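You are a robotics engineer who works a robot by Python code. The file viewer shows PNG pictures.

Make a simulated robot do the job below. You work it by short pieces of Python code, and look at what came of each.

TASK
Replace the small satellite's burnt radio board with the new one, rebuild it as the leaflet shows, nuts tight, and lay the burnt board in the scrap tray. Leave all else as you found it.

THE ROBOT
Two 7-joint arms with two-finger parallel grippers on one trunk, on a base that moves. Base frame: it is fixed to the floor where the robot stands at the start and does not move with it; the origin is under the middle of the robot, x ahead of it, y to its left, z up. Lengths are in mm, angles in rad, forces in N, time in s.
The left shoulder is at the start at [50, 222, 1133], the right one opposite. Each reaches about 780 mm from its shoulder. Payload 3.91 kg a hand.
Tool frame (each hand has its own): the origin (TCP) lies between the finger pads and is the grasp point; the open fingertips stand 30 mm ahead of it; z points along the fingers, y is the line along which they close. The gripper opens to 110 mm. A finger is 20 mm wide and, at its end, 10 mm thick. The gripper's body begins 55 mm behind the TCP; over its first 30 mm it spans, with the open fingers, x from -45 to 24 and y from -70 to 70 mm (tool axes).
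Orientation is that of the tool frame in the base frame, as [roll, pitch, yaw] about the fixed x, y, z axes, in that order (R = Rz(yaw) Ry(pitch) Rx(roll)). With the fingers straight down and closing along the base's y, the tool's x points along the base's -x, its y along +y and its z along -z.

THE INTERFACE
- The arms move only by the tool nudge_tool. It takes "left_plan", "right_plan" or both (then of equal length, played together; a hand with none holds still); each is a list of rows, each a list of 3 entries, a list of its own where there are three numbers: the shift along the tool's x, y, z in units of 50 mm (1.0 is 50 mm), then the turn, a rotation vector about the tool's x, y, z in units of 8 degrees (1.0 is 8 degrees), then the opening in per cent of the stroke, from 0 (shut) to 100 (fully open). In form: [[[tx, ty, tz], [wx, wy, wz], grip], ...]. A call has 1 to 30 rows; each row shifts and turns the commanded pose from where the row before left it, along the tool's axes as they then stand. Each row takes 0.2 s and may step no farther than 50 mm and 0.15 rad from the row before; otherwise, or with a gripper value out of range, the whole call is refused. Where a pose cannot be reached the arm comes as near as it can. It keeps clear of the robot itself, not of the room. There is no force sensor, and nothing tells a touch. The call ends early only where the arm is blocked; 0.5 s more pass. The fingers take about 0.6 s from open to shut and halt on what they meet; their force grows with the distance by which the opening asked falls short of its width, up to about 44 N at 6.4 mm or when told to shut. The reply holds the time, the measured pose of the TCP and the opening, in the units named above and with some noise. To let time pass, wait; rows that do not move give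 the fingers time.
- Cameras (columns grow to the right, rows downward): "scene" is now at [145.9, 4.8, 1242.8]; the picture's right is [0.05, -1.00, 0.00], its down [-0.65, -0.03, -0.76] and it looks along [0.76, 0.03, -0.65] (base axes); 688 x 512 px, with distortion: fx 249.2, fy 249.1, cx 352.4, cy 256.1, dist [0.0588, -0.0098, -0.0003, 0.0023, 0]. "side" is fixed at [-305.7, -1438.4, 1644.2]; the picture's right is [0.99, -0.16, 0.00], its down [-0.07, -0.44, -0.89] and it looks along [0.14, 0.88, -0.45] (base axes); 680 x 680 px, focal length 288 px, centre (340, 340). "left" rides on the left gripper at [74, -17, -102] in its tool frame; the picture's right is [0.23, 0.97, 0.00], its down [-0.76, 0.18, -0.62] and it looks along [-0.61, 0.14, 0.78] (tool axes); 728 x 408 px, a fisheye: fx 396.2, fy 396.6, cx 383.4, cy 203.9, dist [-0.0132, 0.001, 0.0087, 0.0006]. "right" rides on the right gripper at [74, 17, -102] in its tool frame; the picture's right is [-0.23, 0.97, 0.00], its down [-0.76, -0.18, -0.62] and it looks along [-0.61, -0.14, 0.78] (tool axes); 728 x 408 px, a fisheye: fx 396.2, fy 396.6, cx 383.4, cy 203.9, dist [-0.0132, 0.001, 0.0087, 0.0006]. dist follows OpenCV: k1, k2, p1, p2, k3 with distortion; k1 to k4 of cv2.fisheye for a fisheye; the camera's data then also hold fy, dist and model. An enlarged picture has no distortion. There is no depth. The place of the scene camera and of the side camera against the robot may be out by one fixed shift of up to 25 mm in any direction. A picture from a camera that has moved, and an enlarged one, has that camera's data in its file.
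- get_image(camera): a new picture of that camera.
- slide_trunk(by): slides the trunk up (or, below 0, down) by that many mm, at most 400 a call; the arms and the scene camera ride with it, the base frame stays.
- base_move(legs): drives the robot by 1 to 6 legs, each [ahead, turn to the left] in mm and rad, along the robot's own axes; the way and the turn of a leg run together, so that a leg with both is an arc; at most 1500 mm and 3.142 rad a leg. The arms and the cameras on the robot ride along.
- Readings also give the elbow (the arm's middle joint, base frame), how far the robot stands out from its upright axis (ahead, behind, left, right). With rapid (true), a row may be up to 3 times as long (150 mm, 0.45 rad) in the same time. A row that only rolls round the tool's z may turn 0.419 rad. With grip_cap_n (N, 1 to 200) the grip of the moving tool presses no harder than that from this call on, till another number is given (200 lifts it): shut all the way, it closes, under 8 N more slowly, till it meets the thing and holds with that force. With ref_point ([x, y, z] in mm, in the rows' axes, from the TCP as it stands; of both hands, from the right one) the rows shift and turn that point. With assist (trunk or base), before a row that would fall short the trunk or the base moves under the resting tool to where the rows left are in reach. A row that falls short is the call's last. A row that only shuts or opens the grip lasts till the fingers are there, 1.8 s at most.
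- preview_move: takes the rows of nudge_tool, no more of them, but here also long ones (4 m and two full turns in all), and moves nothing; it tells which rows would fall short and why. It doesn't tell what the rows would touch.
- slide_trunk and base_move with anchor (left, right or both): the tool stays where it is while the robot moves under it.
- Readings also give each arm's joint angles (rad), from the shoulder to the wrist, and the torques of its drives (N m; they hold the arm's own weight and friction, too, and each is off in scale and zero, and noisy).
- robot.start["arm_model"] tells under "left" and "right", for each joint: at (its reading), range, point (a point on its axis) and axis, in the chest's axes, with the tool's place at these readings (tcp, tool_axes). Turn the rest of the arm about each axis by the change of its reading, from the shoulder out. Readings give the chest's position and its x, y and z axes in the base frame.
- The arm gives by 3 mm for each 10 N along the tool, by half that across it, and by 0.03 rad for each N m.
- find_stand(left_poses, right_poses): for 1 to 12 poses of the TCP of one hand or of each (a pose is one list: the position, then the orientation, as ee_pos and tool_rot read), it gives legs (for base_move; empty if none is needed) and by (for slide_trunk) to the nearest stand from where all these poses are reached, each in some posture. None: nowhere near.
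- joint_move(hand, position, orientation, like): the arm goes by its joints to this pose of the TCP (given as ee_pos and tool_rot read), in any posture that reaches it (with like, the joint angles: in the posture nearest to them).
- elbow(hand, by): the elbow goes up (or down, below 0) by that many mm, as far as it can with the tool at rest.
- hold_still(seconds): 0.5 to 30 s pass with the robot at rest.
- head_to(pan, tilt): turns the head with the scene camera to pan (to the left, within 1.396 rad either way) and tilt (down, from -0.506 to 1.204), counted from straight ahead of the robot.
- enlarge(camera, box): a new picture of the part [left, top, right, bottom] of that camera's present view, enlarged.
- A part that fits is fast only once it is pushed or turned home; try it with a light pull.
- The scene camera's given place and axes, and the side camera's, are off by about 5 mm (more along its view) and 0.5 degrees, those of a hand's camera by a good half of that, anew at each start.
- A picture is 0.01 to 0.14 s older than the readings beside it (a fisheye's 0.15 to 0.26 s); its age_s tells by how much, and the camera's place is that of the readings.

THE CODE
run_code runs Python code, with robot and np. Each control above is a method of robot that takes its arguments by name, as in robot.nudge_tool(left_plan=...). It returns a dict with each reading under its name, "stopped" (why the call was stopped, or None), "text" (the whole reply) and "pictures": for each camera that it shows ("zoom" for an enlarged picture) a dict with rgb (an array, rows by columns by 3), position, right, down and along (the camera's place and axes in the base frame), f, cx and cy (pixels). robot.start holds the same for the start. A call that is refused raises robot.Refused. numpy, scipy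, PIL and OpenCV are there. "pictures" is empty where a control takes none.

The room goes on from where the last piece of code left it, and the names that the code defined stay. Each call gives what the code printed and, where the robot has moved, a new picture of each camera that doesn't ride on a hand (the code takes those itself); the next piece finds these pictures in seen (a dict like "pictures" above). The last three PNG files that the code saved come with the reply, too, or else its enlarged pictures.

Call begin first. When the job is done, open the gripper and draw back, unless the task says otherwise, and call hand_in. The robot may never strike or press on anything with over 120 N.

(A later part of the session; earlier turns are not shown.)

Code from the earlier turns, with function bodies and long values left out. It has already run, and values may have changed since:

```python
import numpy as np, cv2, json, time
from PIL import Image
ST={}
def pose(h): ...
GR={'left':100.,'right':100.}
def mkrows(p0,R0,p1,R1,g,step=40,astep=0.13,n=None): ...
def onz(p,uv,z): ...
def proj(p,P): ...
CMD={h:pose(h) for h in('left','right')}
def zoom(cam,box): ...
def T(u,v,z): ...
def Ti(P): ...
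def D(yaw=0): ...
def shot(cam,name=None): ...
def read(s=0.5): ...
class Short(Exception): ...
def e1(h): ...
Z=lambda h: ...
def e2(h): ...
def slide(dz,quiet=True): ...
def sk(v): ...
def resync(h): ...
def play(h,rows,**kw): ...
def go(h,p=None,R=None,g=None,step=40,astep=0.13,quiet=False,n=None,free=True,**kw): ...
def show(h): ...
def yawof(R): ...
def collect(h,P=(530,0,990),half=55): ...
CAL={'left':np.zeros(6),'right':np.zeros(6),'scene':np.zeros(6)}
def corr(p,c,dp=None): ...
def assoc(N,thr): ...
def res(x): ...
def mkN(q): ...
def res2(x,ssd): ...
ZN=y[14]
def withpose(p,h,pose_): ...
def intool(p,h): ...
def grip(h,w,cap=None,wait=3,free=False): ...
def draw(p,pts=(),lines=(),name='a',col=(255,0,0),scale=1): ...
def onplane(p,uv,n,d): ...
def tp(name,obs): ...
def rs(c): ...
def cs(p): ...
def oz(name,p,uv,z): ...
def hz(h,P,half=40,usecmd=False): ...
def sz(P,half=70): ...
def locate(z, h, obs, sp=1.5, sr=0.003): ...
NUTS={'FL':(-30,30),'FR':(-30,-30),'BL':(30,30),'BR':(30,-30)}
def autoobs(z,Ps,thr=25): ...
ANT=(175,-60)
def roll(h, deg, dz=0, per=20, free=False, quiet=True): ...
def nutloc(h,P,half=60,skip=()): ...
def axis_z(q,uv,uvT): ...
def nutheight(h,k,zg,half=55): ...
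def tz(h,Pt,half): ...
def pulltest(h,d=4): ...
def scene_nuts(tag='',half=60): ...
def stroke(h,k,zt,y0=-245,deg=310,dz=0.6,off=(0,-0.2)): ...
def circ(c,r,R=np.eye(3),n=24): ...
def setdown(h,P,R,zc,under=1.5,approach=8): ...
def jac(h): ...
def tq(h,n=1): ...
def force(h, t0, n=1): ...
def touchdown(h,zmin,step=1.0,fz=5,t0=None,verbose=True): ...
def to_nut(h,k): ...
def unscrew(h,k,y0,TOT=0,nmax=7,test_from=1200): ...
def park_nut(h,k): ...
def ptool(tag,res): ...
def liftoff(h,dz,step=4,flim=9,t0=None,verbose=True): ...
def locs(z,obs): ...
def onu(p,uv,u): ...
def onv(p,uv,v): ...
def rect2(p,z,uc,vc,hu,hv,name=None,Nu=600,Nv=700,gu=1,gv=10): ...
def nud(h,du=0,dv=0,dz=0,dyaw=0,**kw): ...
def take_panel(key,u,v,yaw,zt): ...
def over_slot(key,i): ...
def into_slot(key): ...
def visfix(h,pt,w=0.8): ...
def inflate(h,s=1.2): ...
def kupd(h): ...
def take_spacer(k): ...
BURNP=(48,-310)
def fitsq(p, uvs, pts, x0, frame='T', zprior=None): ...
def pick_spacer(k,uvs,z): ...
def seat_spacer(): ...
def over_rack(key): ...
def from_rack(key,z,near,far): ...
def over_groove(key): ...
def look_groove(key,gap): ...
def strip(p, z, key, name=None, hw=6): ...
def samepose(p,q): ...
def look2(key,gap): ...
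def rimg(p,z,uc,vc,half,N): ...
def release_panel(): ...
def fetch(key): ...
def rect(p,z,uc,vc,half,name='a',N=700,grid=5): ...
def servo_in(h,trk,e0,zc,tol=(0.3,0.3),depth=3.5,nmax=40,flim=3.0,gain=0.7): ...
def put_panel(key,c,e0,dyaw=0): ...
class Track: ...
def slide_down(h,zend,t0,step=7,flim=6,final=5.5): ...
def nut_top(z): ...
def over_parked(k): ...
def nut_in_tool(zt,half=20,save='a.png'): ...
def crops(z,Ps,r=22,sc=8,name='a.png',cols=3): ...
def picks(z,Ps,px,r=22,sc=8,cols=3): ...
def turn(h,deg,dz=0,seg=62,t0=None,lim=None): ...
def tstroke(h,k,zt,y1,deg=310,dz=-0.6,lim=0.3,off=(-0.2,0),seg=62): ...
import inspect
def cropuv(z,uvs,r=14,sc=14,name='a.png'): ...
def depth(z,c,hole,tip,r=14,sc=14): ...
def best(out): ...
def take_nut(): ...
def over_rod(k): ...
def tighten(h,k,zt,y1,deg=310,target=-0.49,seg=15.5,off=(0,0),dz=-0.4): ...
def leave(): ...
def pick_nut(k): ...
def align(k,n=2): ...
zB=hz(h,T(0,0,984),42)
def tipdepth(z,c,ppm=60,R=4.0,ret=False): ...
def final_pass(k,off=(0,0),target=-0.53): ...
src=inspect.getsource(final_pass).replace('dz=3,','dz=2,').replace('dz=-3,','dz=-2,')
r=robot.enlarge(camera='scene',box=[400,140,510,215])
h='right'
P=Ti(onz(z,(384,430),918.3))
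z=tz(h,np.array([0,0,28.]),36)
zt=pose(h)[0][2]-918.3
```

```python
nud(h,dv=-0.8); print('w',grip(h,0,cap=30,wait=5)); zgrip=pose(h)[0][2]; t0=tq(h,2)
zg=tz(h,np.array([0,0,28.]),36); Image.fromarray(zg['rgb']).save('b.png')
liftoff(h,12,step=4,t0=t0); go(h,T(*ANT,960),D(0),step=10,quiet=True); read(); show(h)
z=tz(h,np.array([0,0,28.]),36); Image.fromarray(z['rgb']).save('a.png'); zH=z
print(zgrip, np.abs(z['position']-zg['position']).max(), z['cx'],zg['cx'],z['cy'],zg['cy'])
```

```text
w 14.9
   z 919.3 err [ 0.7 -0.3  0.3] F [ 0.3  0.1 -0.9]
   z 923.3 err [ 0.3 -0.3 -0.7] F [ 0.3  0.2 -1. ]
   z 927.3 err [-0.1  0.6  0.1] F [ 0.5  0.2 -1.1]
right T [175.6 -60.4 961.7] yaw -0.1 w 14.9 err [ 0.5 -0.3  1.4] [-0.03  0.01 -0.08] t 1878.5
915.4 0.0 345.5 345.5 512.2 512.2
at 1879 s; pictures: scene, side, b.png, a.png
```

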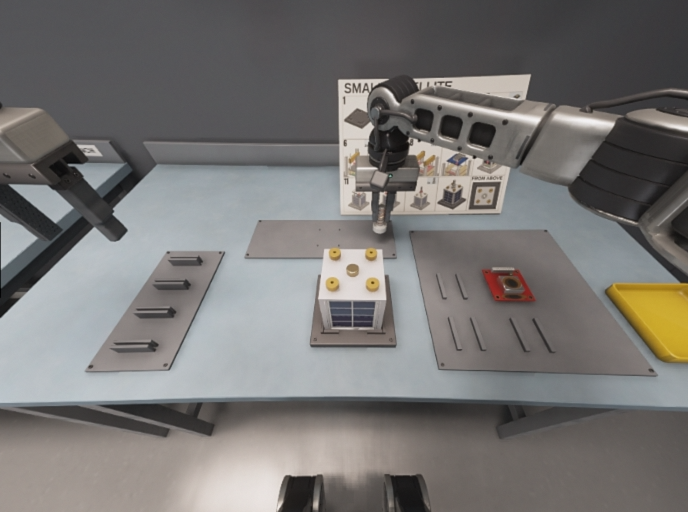

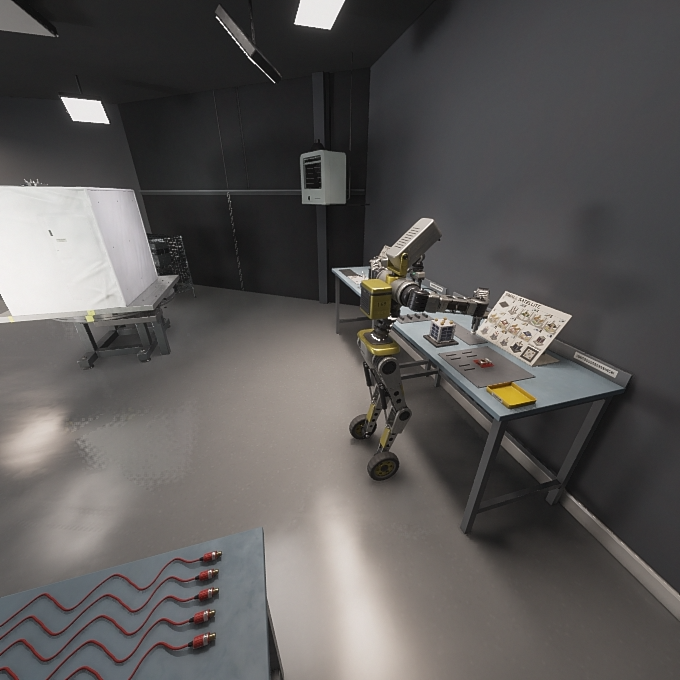

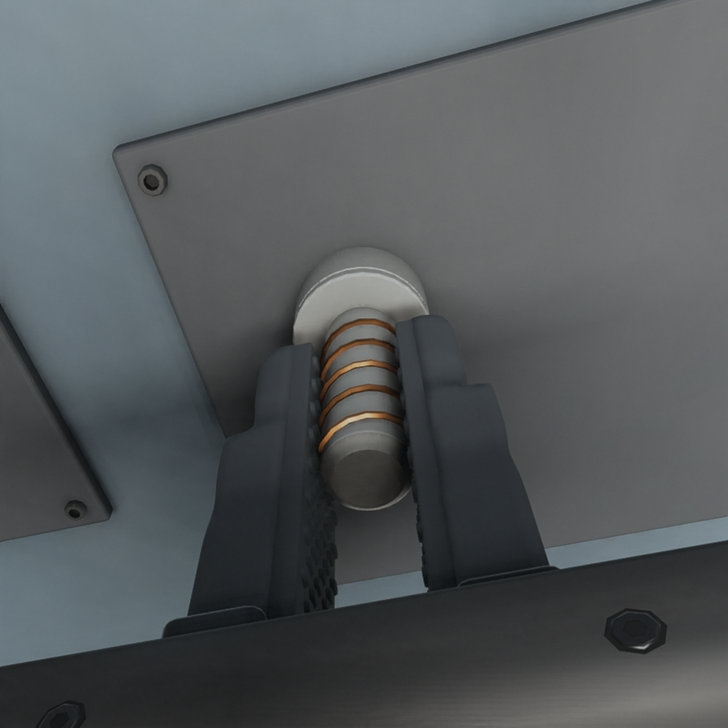

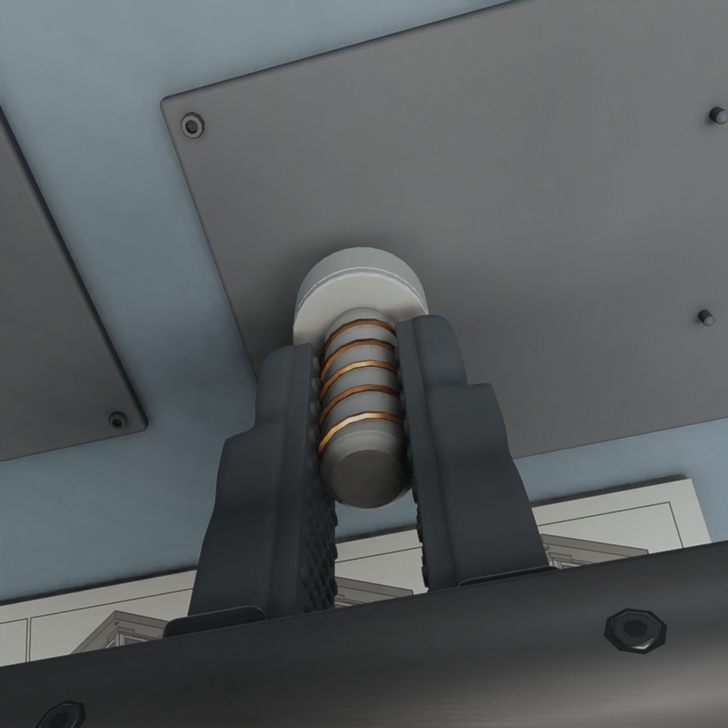

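```python
im=zH['rgb'].copy(); th=np.linspace(0,2*np.pi,73)
for zz_,rr in ((61.1,15),(-2.9,6)):
    uv=proj(zH,np.c_[rr*np.cos(th),rr*np.sin(th),np.full(73,zz_)])
    for p in uv: cv2.circle(im,(int(round(p[0])),int(round(p[1]))),1,(255,0,0),-1)
Image.fromarray(cv2.resize(im[200:560,200:560],(900,900),interpolation=cv2.INTER_CUBIC)).save('b.png')
go(h,T(*ANT,1090),D(0),step=25,quiet=True); go(h,T(0,0,1090),D(0),step=25,quiet=True); go(h,T(0,0,1056),D(0),step=10,quiet=True); read(); show(h)
z=hz(h,T(0,0,984),44); Image.fromarray(z['rgb']).save('a.png')
ob=autoobs(z,[T(*NUTS[j],ZN-0.2) for j in NUTS],thr=14); print([o[0].round(1) for o in ob])
q,pt,Rt=ptool('nuts',locate(z,h,ob)); print('cup bottom',Ti(pt+Rt@[0,0,61.1]).round(2))
```

```text
right T [  -0.4    0.2 1055. ] yaw -0.1 w 14.9 err [-0.4  0.2 -0.6] [-0.02  0.01 -0.08] t 1883.9
[array([484.5, 218.5]), array([222.2, 282.6]), array([514.5, 457.7])]
nuts vis [  -0.21    1.03 1055.45] cmd [  -0.06    0.04 1055.56] rot [-0.01  0.04  0.33] res 0.7
cup bottom [ -0.24   1.02 994.35]
at 1884 s; pictures: scene, side, b.png, a.png
```

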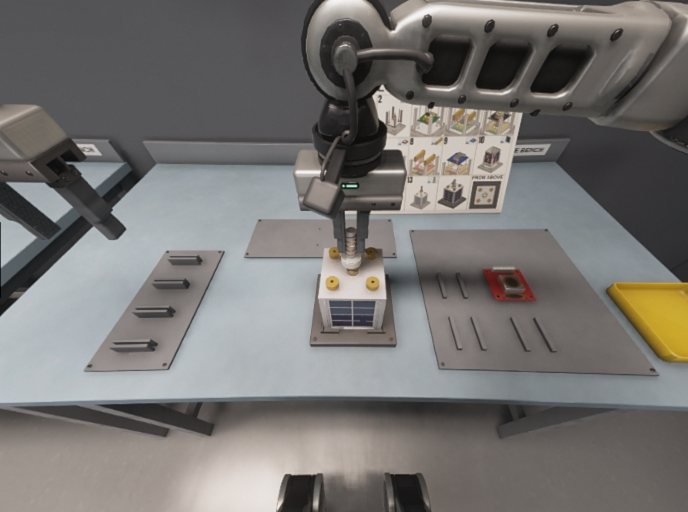

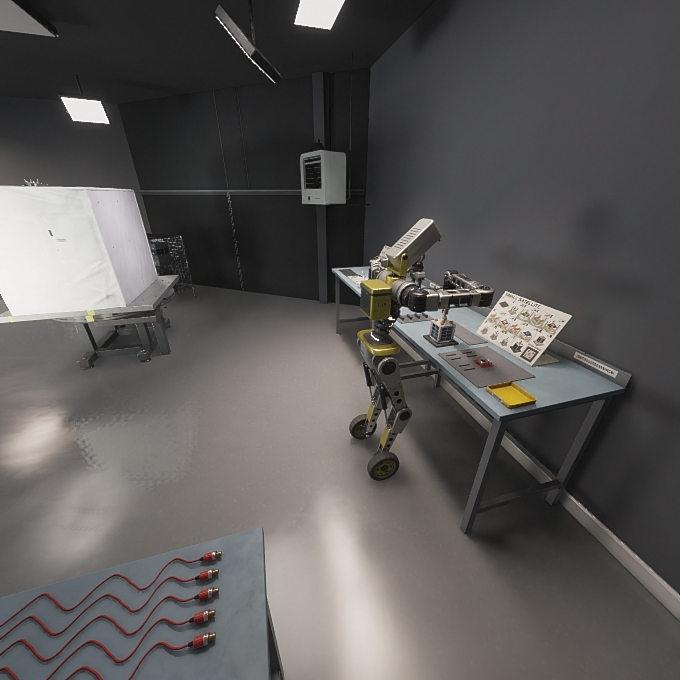

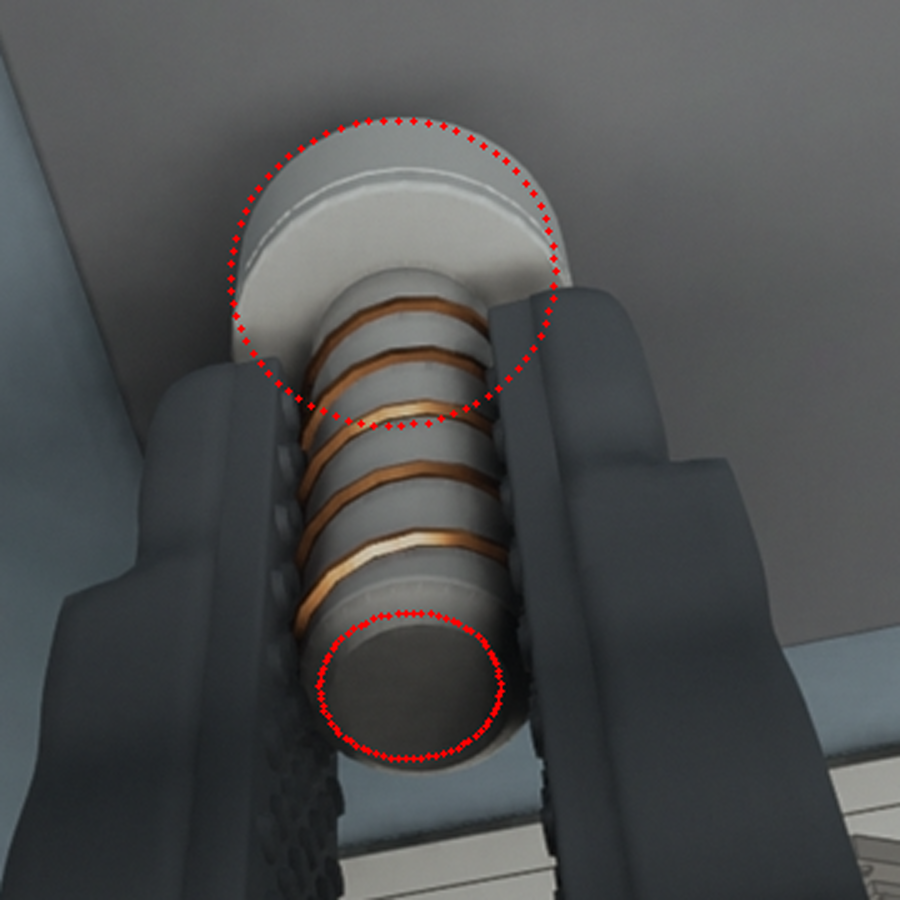

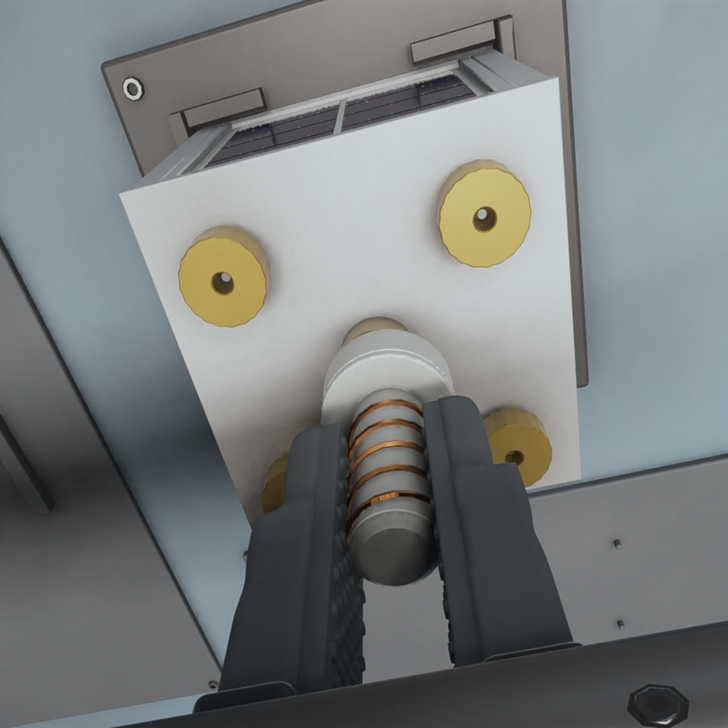

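```python
qq,_,e=locate(zB,'left',autoobs(zB,[T(*NUTS[j],ZN-0.2) for j in ('FL','FR','BL')],thr=14)); print('boss',Ti(onz(qq,(392.5,376),981.5)).round(2),e)
nud(h,du=0.0,dv=-1.5,dz=-10,step=3); read(); show(h)
z=hz(h,T(0,0,984),44)
ob=autoobs(z,[T(*NUTS[j],ZN-0.2) for j in NUTS],thr=14)
q,pt,Rt=ptool('nuts',locate(z,h,ob)); print('cup bottom',Ti(pt+Rt@[0.3,0.6,61.1]).round(2))
z=hz(h,T(0,0,984),18); Image.fromarray(z['rgb']).save('a.png')
s_=sz(T(0,0,990),45); Image.fromarray(s_['rgb']).save('b.png')
```

```text
boss [ -0.78   0.27 981.5 ] 0.3510181030954982
right T [   0.7   -0.2 1046.5] yaw -0.1 w 14.9 err [0.8 1.2 0.9] [-0.02  0.01 -0.08] t 1885.5
nuts vis [   0.92   -0.51 1046.52] cmd [  -0.06   -1.46 1045.56] rot [-0.06 -0.03  0.03] res 1.7
cup bottom [  0.66   0.02 985.42]
at 1886 s; pictures: scene, side, a.png, b.png
```

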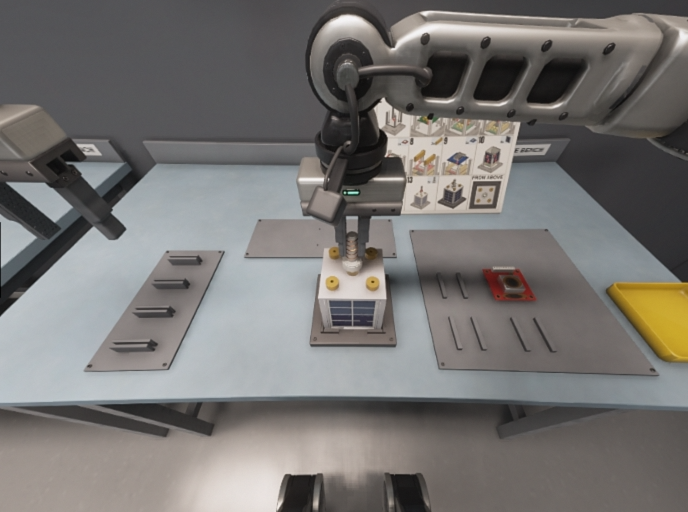

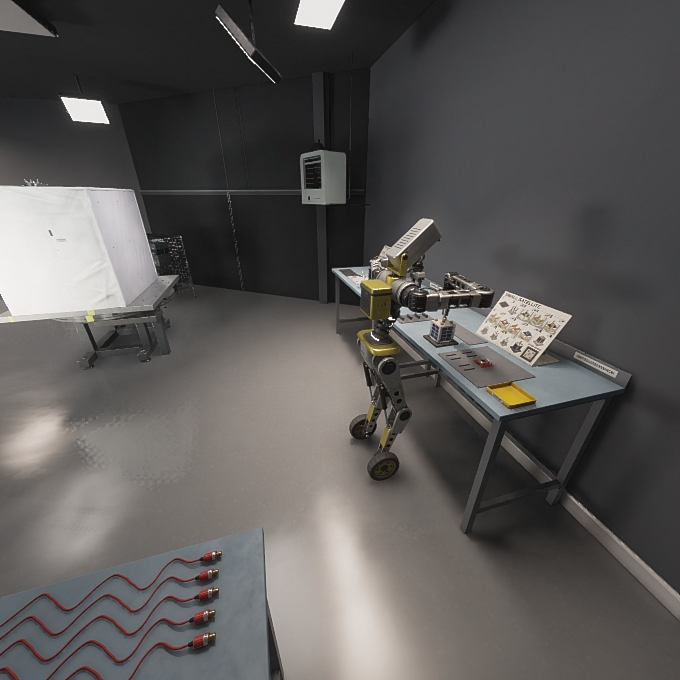

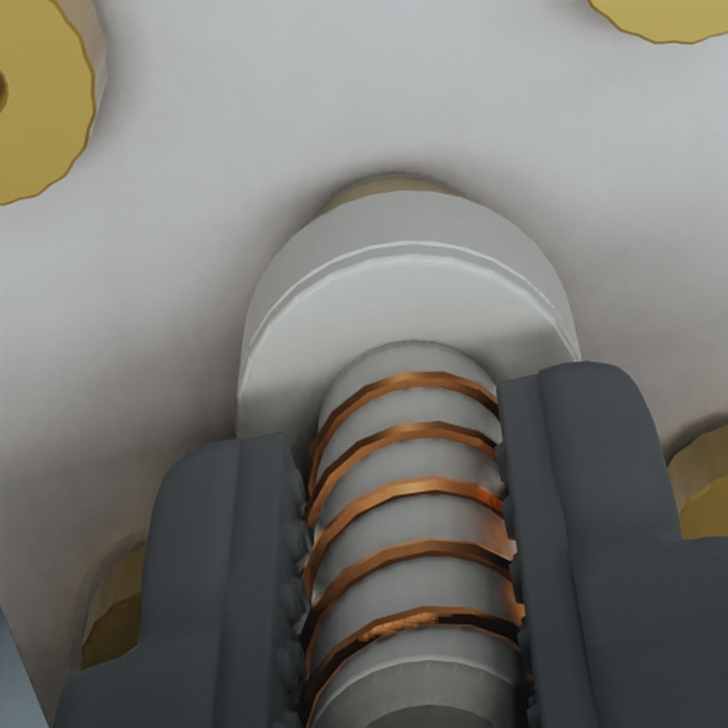

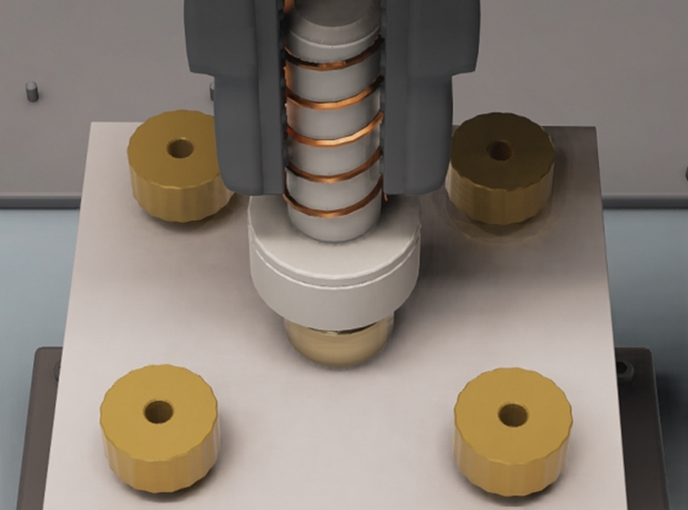

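```python
nud(h,du=-1.2,dv=-0.4); read(); t0=tq(h,3); show(h)
print(touchdown(h,1027,step=1.0,fz=6,t0=t0)); show(h)
s_=sz(T(0,0,990),45); Image.fromarray(s_['rgb']).save('b.png')
```

```text
right T [  -1.6   -0.4 1045.9] yaw -0.1 w 14.9 err [-0.3  1.5  0.3] [-0.02  0.01 -0.08] t 1887.5
   z 1044.6 meas 1044.4 F [-0.4 -0.3  1.5]
   z 1043.6 meas 1044.3 F [-0.1 -0.1 -0.1]
   z 1042.6 meas 1043.0 F [-0.6 -0.5  1.3]
   z 1041.6 meas 1042.1 F [-0.4 -0.2  0.6]
   z 1040.6 meas 1042.0 F [ 0.   0.  -0.7]
   z 1039.6 meas 1041.0 F [-0.5 -0.5  1.6]
   z 1038.6 meas 1040.0 F [-0.2 -0.1  1.2]
   z 1037.6 meas 1038.2 F [ 0.3 -0.3  1.2]
   z 1036.6 meas 1037.1 F [-0.2 -0.3  0.8]
   z 1035.6 meas 1036.2 F [-0.  -0.3  1.2]
   z 1034.6 meas 1036.1 F [-0.1  0.1  0.5]
   z 1033.6 meas 1034.6 F [-0.1 -0.1  0.3]
   z 1032.6 meas 1033.6 F [-0.1 -0.3  1.6]
   z 1031.6 meas 1033.6 F [ 1.  -0.1  1.4]
   z 1030.6 meas 1030.8 F [ 0.9 -0.3  0.7]
   z 1029.6 meas 1030.7 F [0.9 0.2 1.5]
   z 1028.6 meas 1030.8 F [1.9 0.2 2.7]
   z 1027.6 meas 1030.8 F [2.  1.3 4.9]
False
right T [  -0.1   -0.3 1030.8] yaw -0.1 w 14.9 err [1.2 1.5 3.2] [ 0.04 -0.04 -0.14] t 1895.1
at 1895 s; pictures: scene, side, b.png
```

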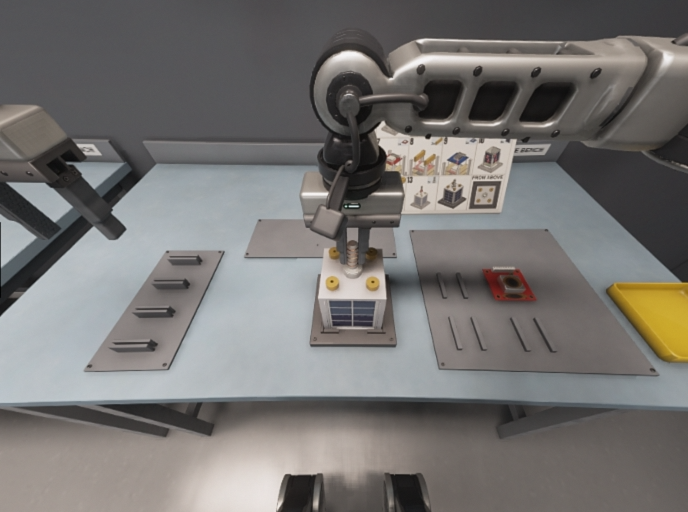

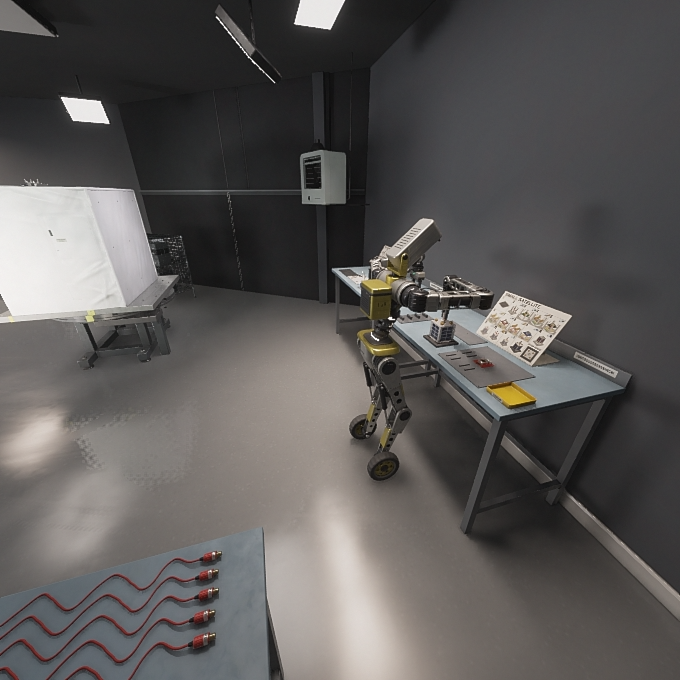

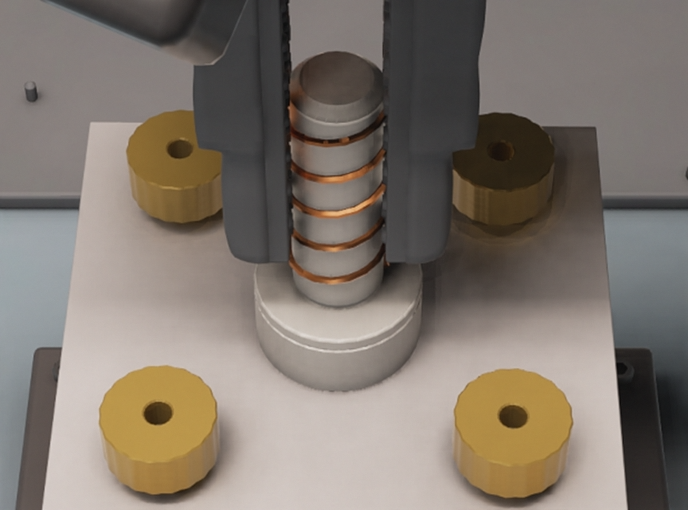

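```python
print(touchdown(h,1021,step=1.0,fz=17,t0=t0)); read(0.5)
z=tz(h,np.array([0,0,28.]),36); Image.fromarray(z['rgb']).save('a.png')
zc=CMD[h][0][2]
while CMD[h][0][2]<1031.5:
    nud(h,dz=1.0); print('   z %.1f meas %.1f'%(CMD[h][0][2],pose(h)[0][2]),force(h,t0,2).round(1))
s_=sz(T(0,0,990),45); Image.fromarray(s_['rgb']).save('b.png')
```

```text
z 1026.6 meas 1030.8 F [1.6 1.  7.8]
   z 1025.6 meas 1030.8 F [1.4 1.  9.6]
   z 1024.6 meas 1030.8 F [ 1.3  0.7 11.5]
   z 1023.6 meas 1030.7 F [-0.4 -0.1 15.7]
   z 1022.6 meas 1030.7 F [-0.2 -0.1 14.2]
   z 1021.6 meas 1030.7 F [ 1.4 -0.1 16.4]
False
   z 1022.6 meas 1030.7 [ 1.4 -0.1 15.9]
   z 1023.6 meas 1030.7 [ 1.8  0.6 10.9]
   z 1024.6 meas 1030.7 [ 1.4  0.6 12. ]
   z 1025.6 meas 1030.7 [1.8 1.  7.8]
   z 1026.6 meas 1030.8 [ 1.6 -0.1  6.1]
   z 1027.6 meas 1030.8 [ 1.8 -0.   4.2]
   z 1028.6 meas 1030.8 [2.2 0.1 1.8]
   z 1029.6 meas 1030.8 [0.6 0.3 0.1]
   z 1030.6 meas 1030.8 [ 2.   0.4 -2.3]
   z 1031.6 meas 1030.8 [ 2.5  0.7 -4.8]
at 1906 s; pictures: scene, side, a.png, b.png
```

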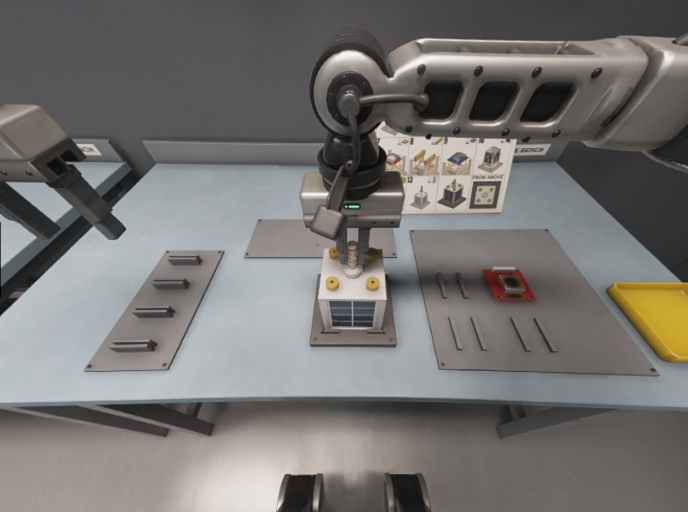

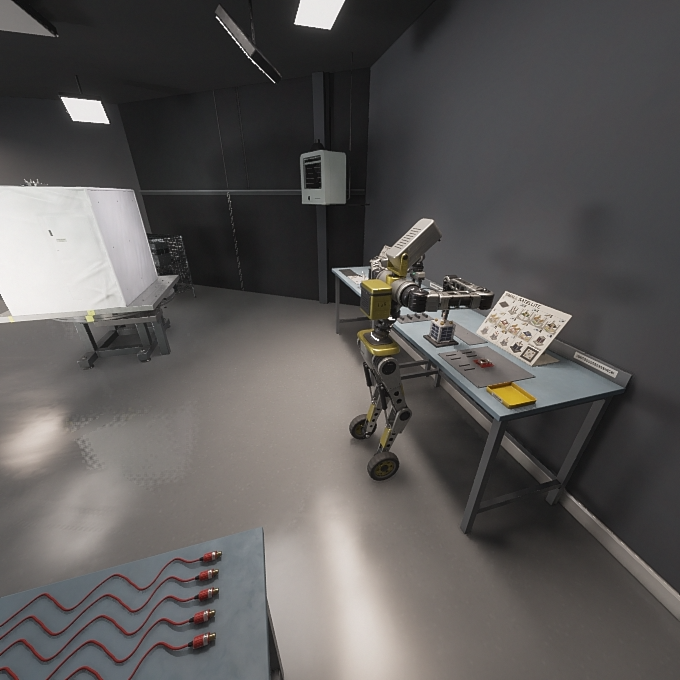

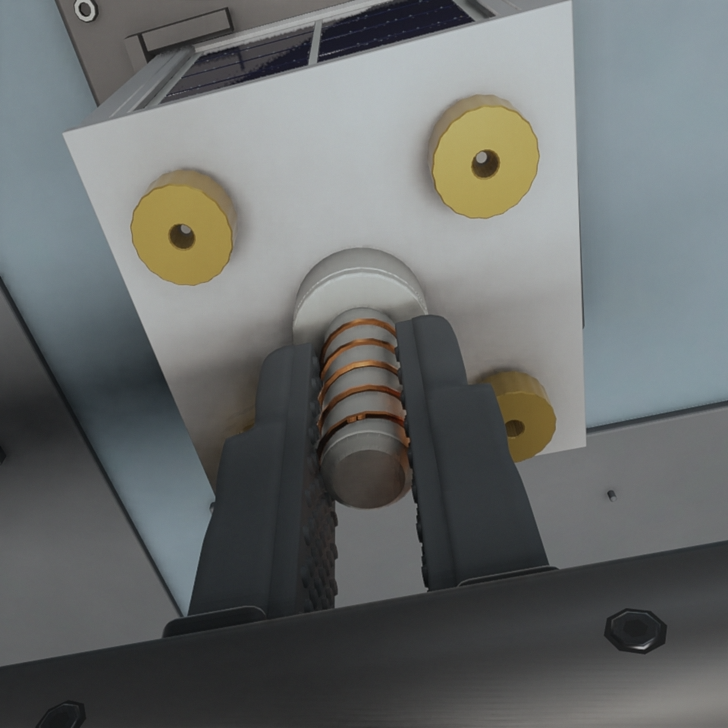

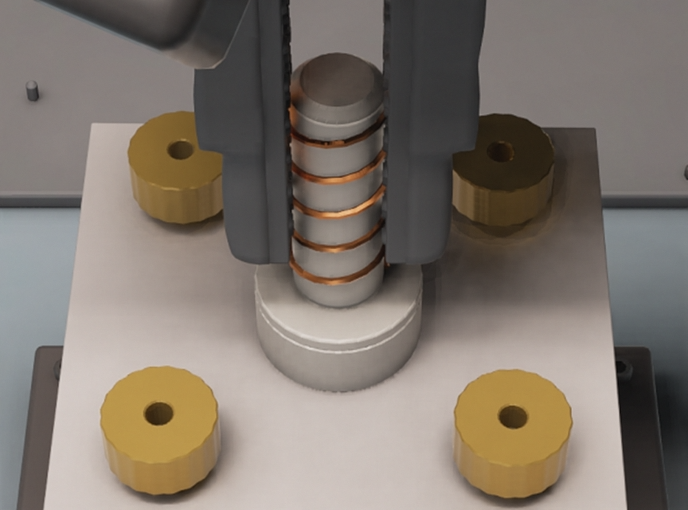

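```python
nud(h,dz=-7,step=1.5); print(force(h,t0,2).round(1),pose(h)[0][2]); nud(h,dz=5,step=1.5); print(force(h,t0,2).round(1),pose(h)[0][2])
grip(h,40,wait=3); liftoff(h,45,step=9,verbose=False); go(h,T(0,0,1110),D(0),step=15,quiet=True)
go(h,T(20,-200,1110),D(0),step=30,quiet=True); go(h,T(BURNP[0],-470,1080),D(0),step=30,quiet=True); read(); show(h)
s_=sz(T(0,0,950),110); Image.fromarray(s_['rgb']).save('b.png')
p=corr(shot(h),CAL[h]); Image.fromarray(p['rgb']).save('a.png')
```

```text
[-0.7 -1.6 10.1] 1030.7
[2.4 0.2 0.2] 1030.8
right T [  46.5 -468.1 1080.6] yaw -0.1 w 39.7 err [-0.9  1.5  0.3] [ 0.06 -0.05 -0.09] t 1922.3
at 1922 s; pictures: scene, side, b.png, a.png
```

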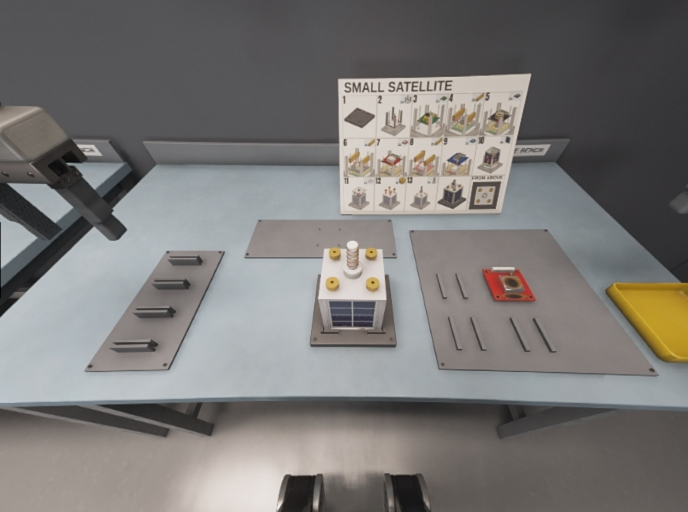

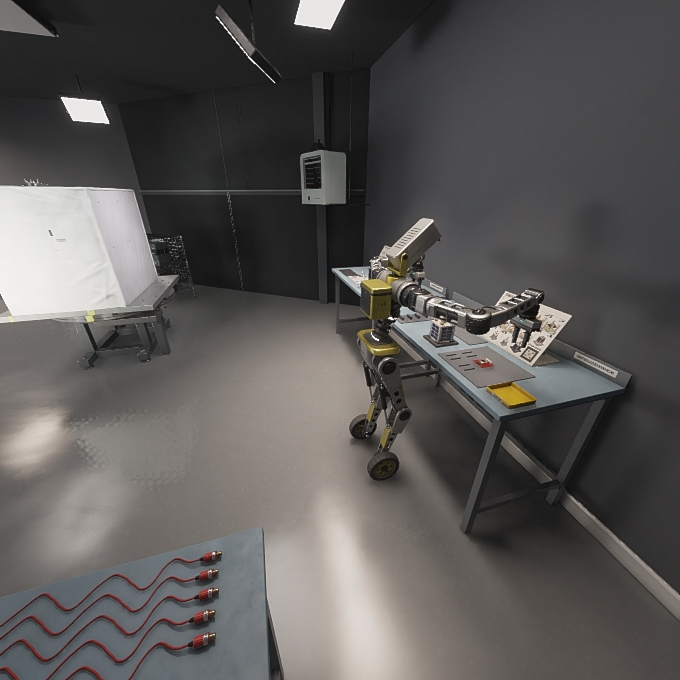

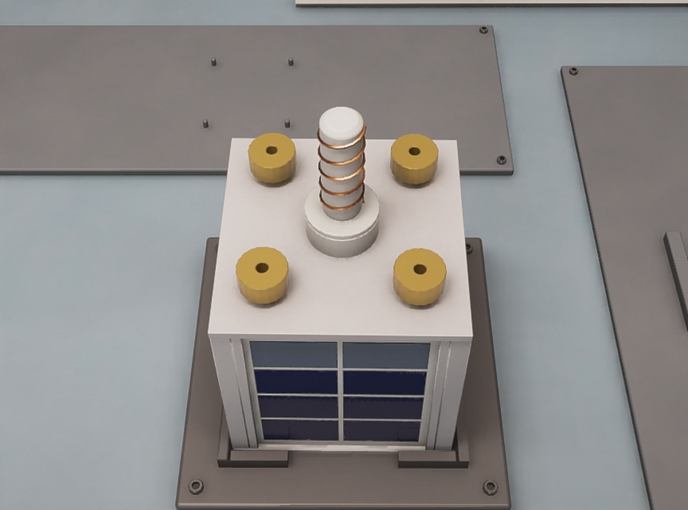

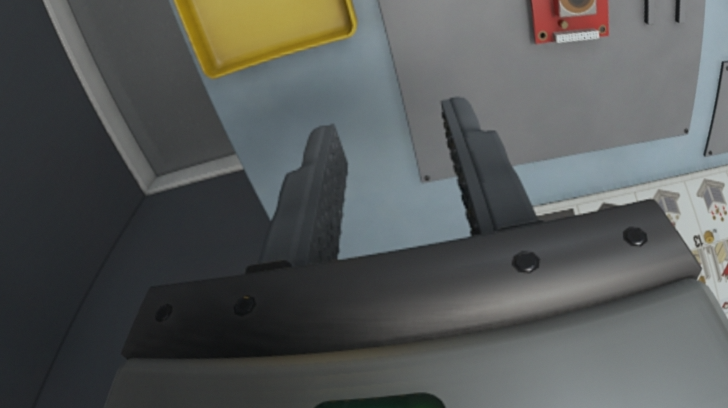

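```python
go(h,T(-120,-560,1080),D(0),g=47/1.1,step=30,quiet=True); read(); show(h)
zt1=hz(h,T(-20,-585,860),150); Image.fromarray(zt1['rgb']).save('a.png'); print(proj(zt1,T(-20,-585,860)))
```

```text
NOTE None ['right hand out of reach, approached as far as the arm can: row 4 (row 4: joint 7 at its end (1 is at the shoulder); short by 28.0 mm and 0.0 rad)']
right T [ -25.2 -506.4 1080.7] yaw -0.0 w 46.9 err [0. 0. 0.] [0. 0. 0.] t 1923.6
Traceback (most recent call last):
  File "code156", line 1, in <module>
    go(h,T(-120,-560,1080),D(0),g=47/1.1,step=30,quiet=True); read(); show(h)
    ~~^^^^^^^^^^^^^^^^^^^^^^^^^^^^^^^^^^^^^^^^^^^^^^^^^^^^^^
  File "code20", line 34, in go
    r=play(h,rows,**kw)
  File "code20", line 24, in play
    resync(h); show(h); raise Short(str(r['stopped'])+str(ex))
                        ^^^^^^^^^^^^^^^^^^^^^^^^^^^^^^^^^^^^^^
Short: None['right hand out of reach, approached as far as the arm can: row 4 (row 4: joint 7 at its end (1 is at the shoulder); short by 28.0 mm and 0.0 rad)']
at 1924 s; pictures: scene, side
```

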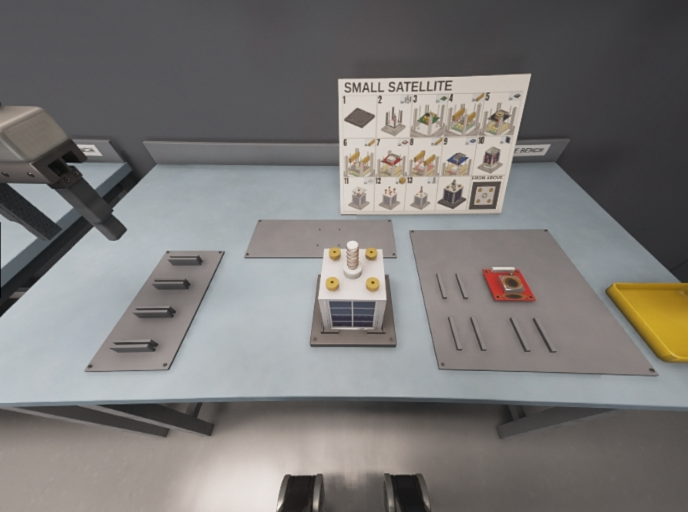

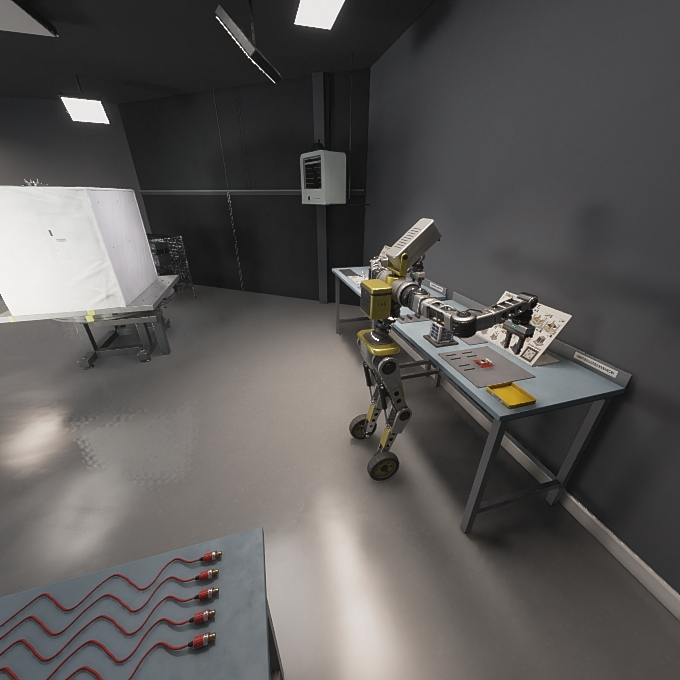

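```python
print(ST['right_joint angles'], robot.start['arm_model']['right'] if False else '')
zt1=hz(h,T(-20,-585,860),130); Image.fromarray(zt1['rgb']).save('a.png'); print(proj(zt1,T(-20,-585,860)))
print([k for k in ST])
```

```text
[1.518, 1.604, -1.311, 1.714, -1.539, 1.772, -3.018] 
[[450.211 305.521]]
['stopped', 'time_s', 'left_ee_pos', 'left_tool_rot', 'left_gripper_width', 'left_joint angles', 'left_joint torques', 'left_elbow', 'right_ee_pos', 'right_tool_rot', 'right_gripper_width', 'right_joint angles', 'right_joint torques', 'right_elbow', 'trunk travel left (down, up)', 'robot x, y, heading', 'stands out', 'chest position', 'chest axes', 'head pan, tilt', 'arm_model', "left joints allow a turn about the tool's z of", "right joints allow a turn about the tool's z of", 'right hand out of reach, approached as far as the arm can', 'left hand out of reach, approached as far as the arm can']
at 1924 s; pictures: a.png
```

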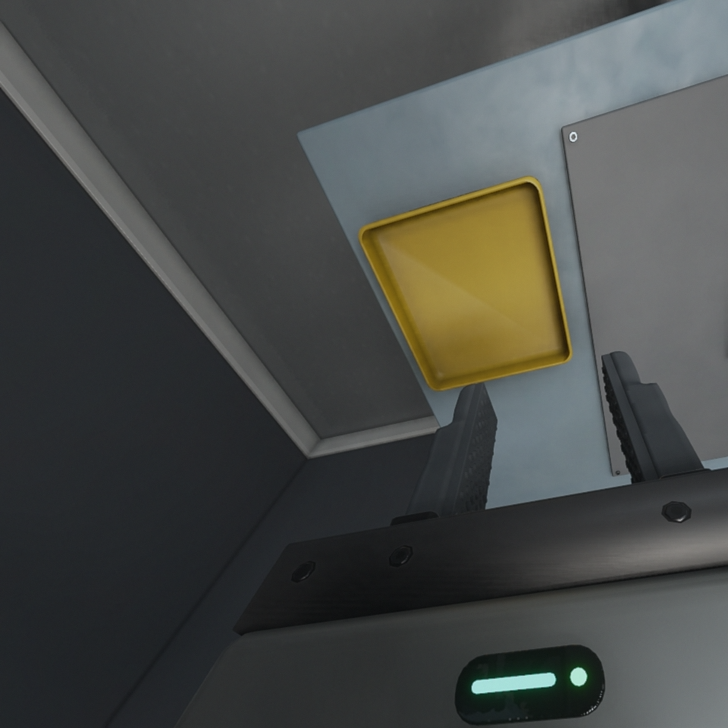

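```python
cs=np.array([Ti(onz(zt1,uv,875)) for uv in [(357,231),(538,173),(574,361),(433,392)]]); print(cs.round(0),cs.mean(0).round(1))
print(ST["right joints allow a turn about the tool's z of"])
am=robot.start['arm_model']['right']; print([j['range'] for j in am['joints']] if 'joints' in am else am.keys())
TRAY=cs.mean(0)[:2]
p0,R0=CMD[h]
def prev(ws):
    rows=[]; p,R=CMD[h]
    for P,yw in ws:
        rows+=mkrows(p,R,P,D(yw),GR[h],400,1.5,None); p,R=P,D(yw)
    print(robot.preview_move(**{h+'_plan':rows})['text'])
prev([(T(*BURNP,1000),0),(T(*BURNP,894),0),(T(*BURNP,960),0),(T(BURNP[0],-400,960),45),(T(*TRAY,960),45),(T(*TRAY,885),45)])
```

```text
[[ -89. -627.  875.]
 [ -91. -490.  875.]
 [  48. -490.  875.]
 [  48. -627.  875.]] [ -20.9 -558.6  875. ]
[5.934, 0.0]
dict_keys(['at', 'range', 'point', 'axis', 'slides', 'tcp', 'tool_axes'])
right hand would fall short: row 4, 5, 6 (row 4: joint 7 at its end (1 is at the shoulder); short by 40.0 mm and 0.349 rad; another posture of the arm reaches the last pose; with assist the robot looks for a place from which the rows are in reach)
at 1924 s; pictures: scene, side
```

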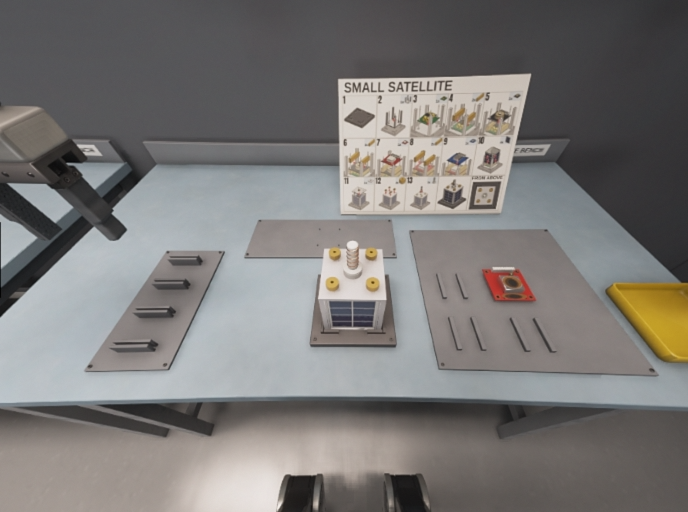

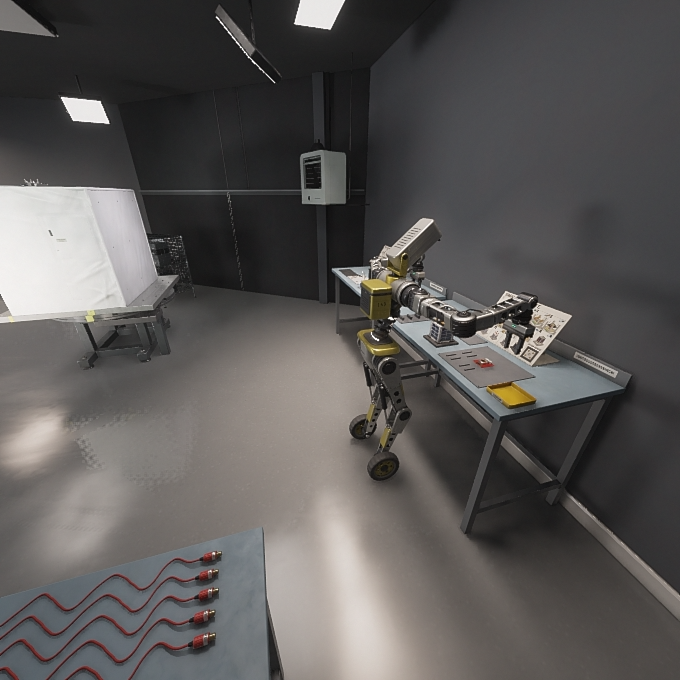

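```python
for yw in (-45,-90):
    prev([(T(*BURNP,1000),0),(T(*BURNP,894),0),(T(*BURNP,970),0),(T(BURNP[0],-400,970),yw),(T(*TRAY,970),yw),(T(*TRAY,885),yw)])
```

```text
every row is in reach
every row is in reach
at 1924 s; pictures: scene, side
```

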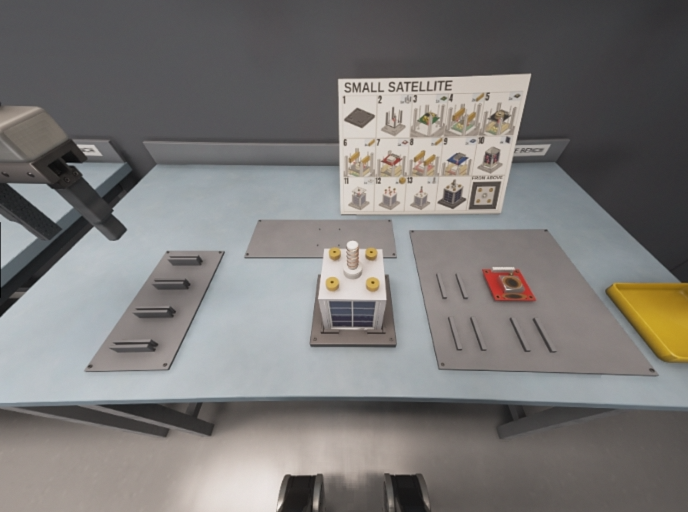

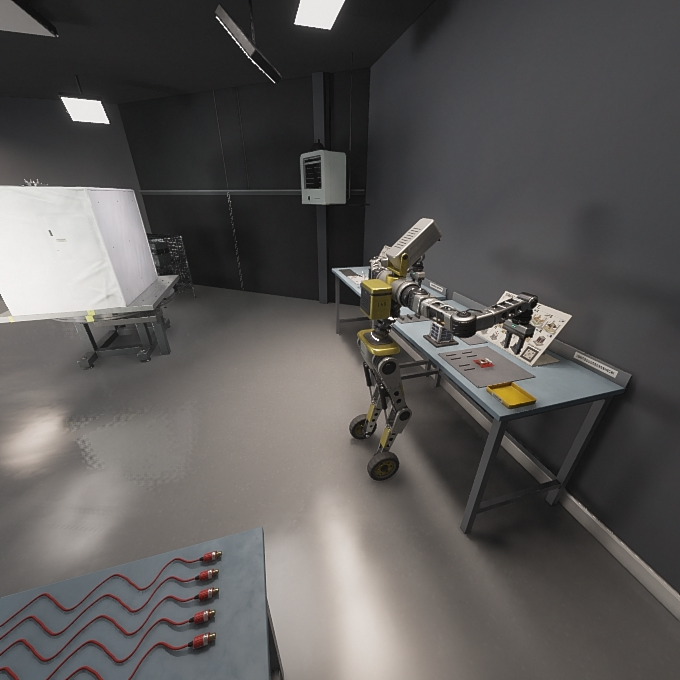

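```python
inflate(h,1.0); GR[h]=47/1.1
go(h,T(*BURNP,1020),D(0),step=25,quiet=True); go(h,T(*BURNP,925),D(0),step=20,quiet=True); read(); show(h)
z=hz(h,T(*BURNP,866),48); im=z['rgb'].copy()
for a_ in (-1,1):
    for b_ in (-1,1):
        p=proj(z,T(BURNP[0]+30*a_,BURNP[1]+30*b_,864.5))[0]; cv2.drawMarker(im,(int(p[0]),int(p[1])),(0,255,0),cv2.MARKER_CROSS,12,1)
Image.fromarray(im).save('a.png'); print(ST['right_joint angles'])
```

```text
right T [  50.4 -310.5  925.6] yaw -0.5 w 46.9 err [ 1.3 -0.3  0.5] [-0.06  0.09 -0.5 ] t 1927.9
[1.246, 1.124, -1.47, 1.819, -1.756, 1.419, -2.421]
at 1928 s; pictures: scene, side, a.png
```

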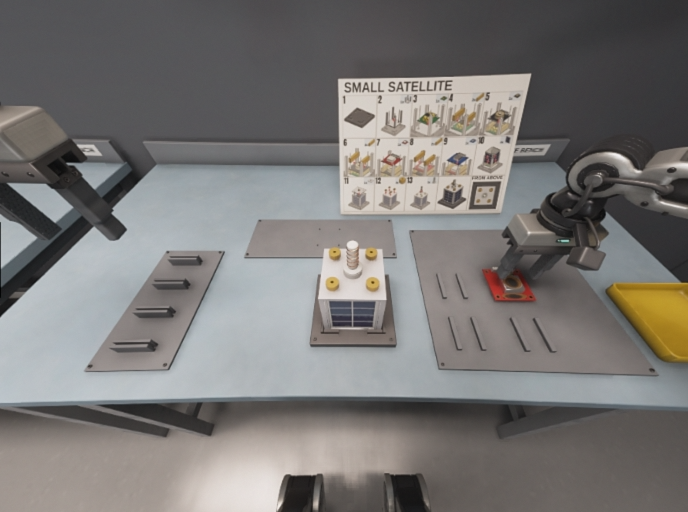

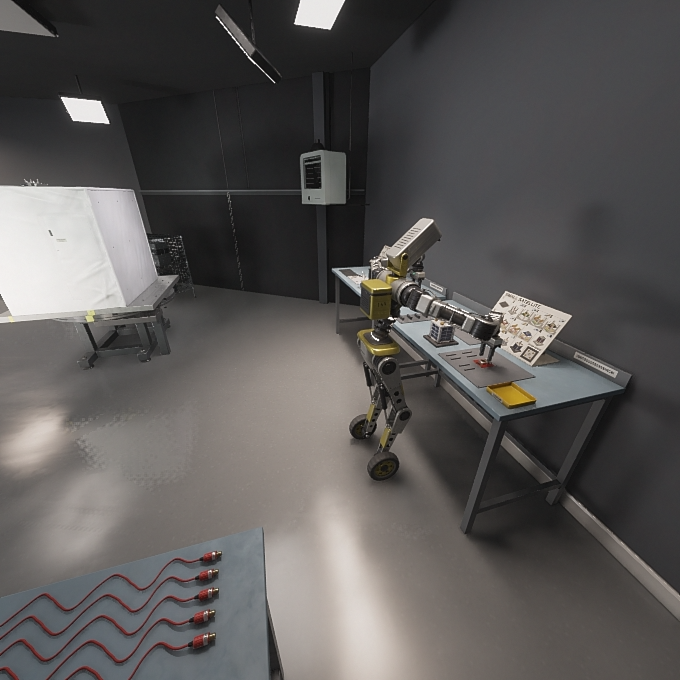

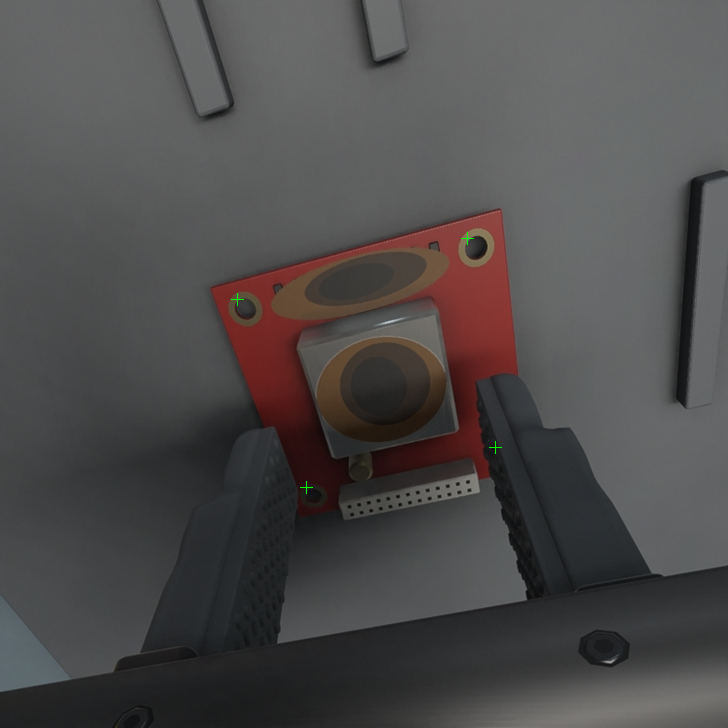

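```python
Hs=np.array([Ti(onz(z,uv,864.5)) for uv in [(245,308),(476,246.5),(313,495)]]); print(Hs.round(1),np.linalg.norm(Hs[0]-Hs[1]),np.linalg.norm(Hs[0]-Hs[2]))
c=(Hs[1]+Hs[2])/2; d=c-Ti(pose(h)[0]); print(c,d)
nud(h,du=d[0],dv=d[1],dz=-18,step=6); t0=tq(h,2)
print(touchdown(h,896,step=2.2,fz=4,t0=t0)); show(h)
z=tz(h,np.array([0,0,30.]),42); Image.fromarray(z['rgb']).save('a.png')
```

```text
[[  20.6 -339.   864.5]
 [  20.4 -278.2  864.5]
 [  81.2 -338.9  864.5]] 60.750285189244856 60.60613474235796
[  50.78  -308.553  864.5  ] [  0.353   1.99  -61.1  ]
   z 904.9 meas 904.5 F [-0.4  0.1  1.2]
   z 902.7 meas 902.0 F [-0.1  0.2  0.3]
   z 900.5 meas 899.8 F [-0.6 -0.   1.4]
   z 898.3 meas 898.6 F [-0.4 -0.1  0.7]
   z 896.1 meas 895.5 F [ 0.1 -0.   0.6]
False
right T [  49.8 -309.5  895.5] yaw -0.5 w 46.9 err [ 0.3 -1.2 -0.6] [-0.06  0.09 -0.5 ] t 1932.0
at 1932 s; pictures: scene, side, a.png
```

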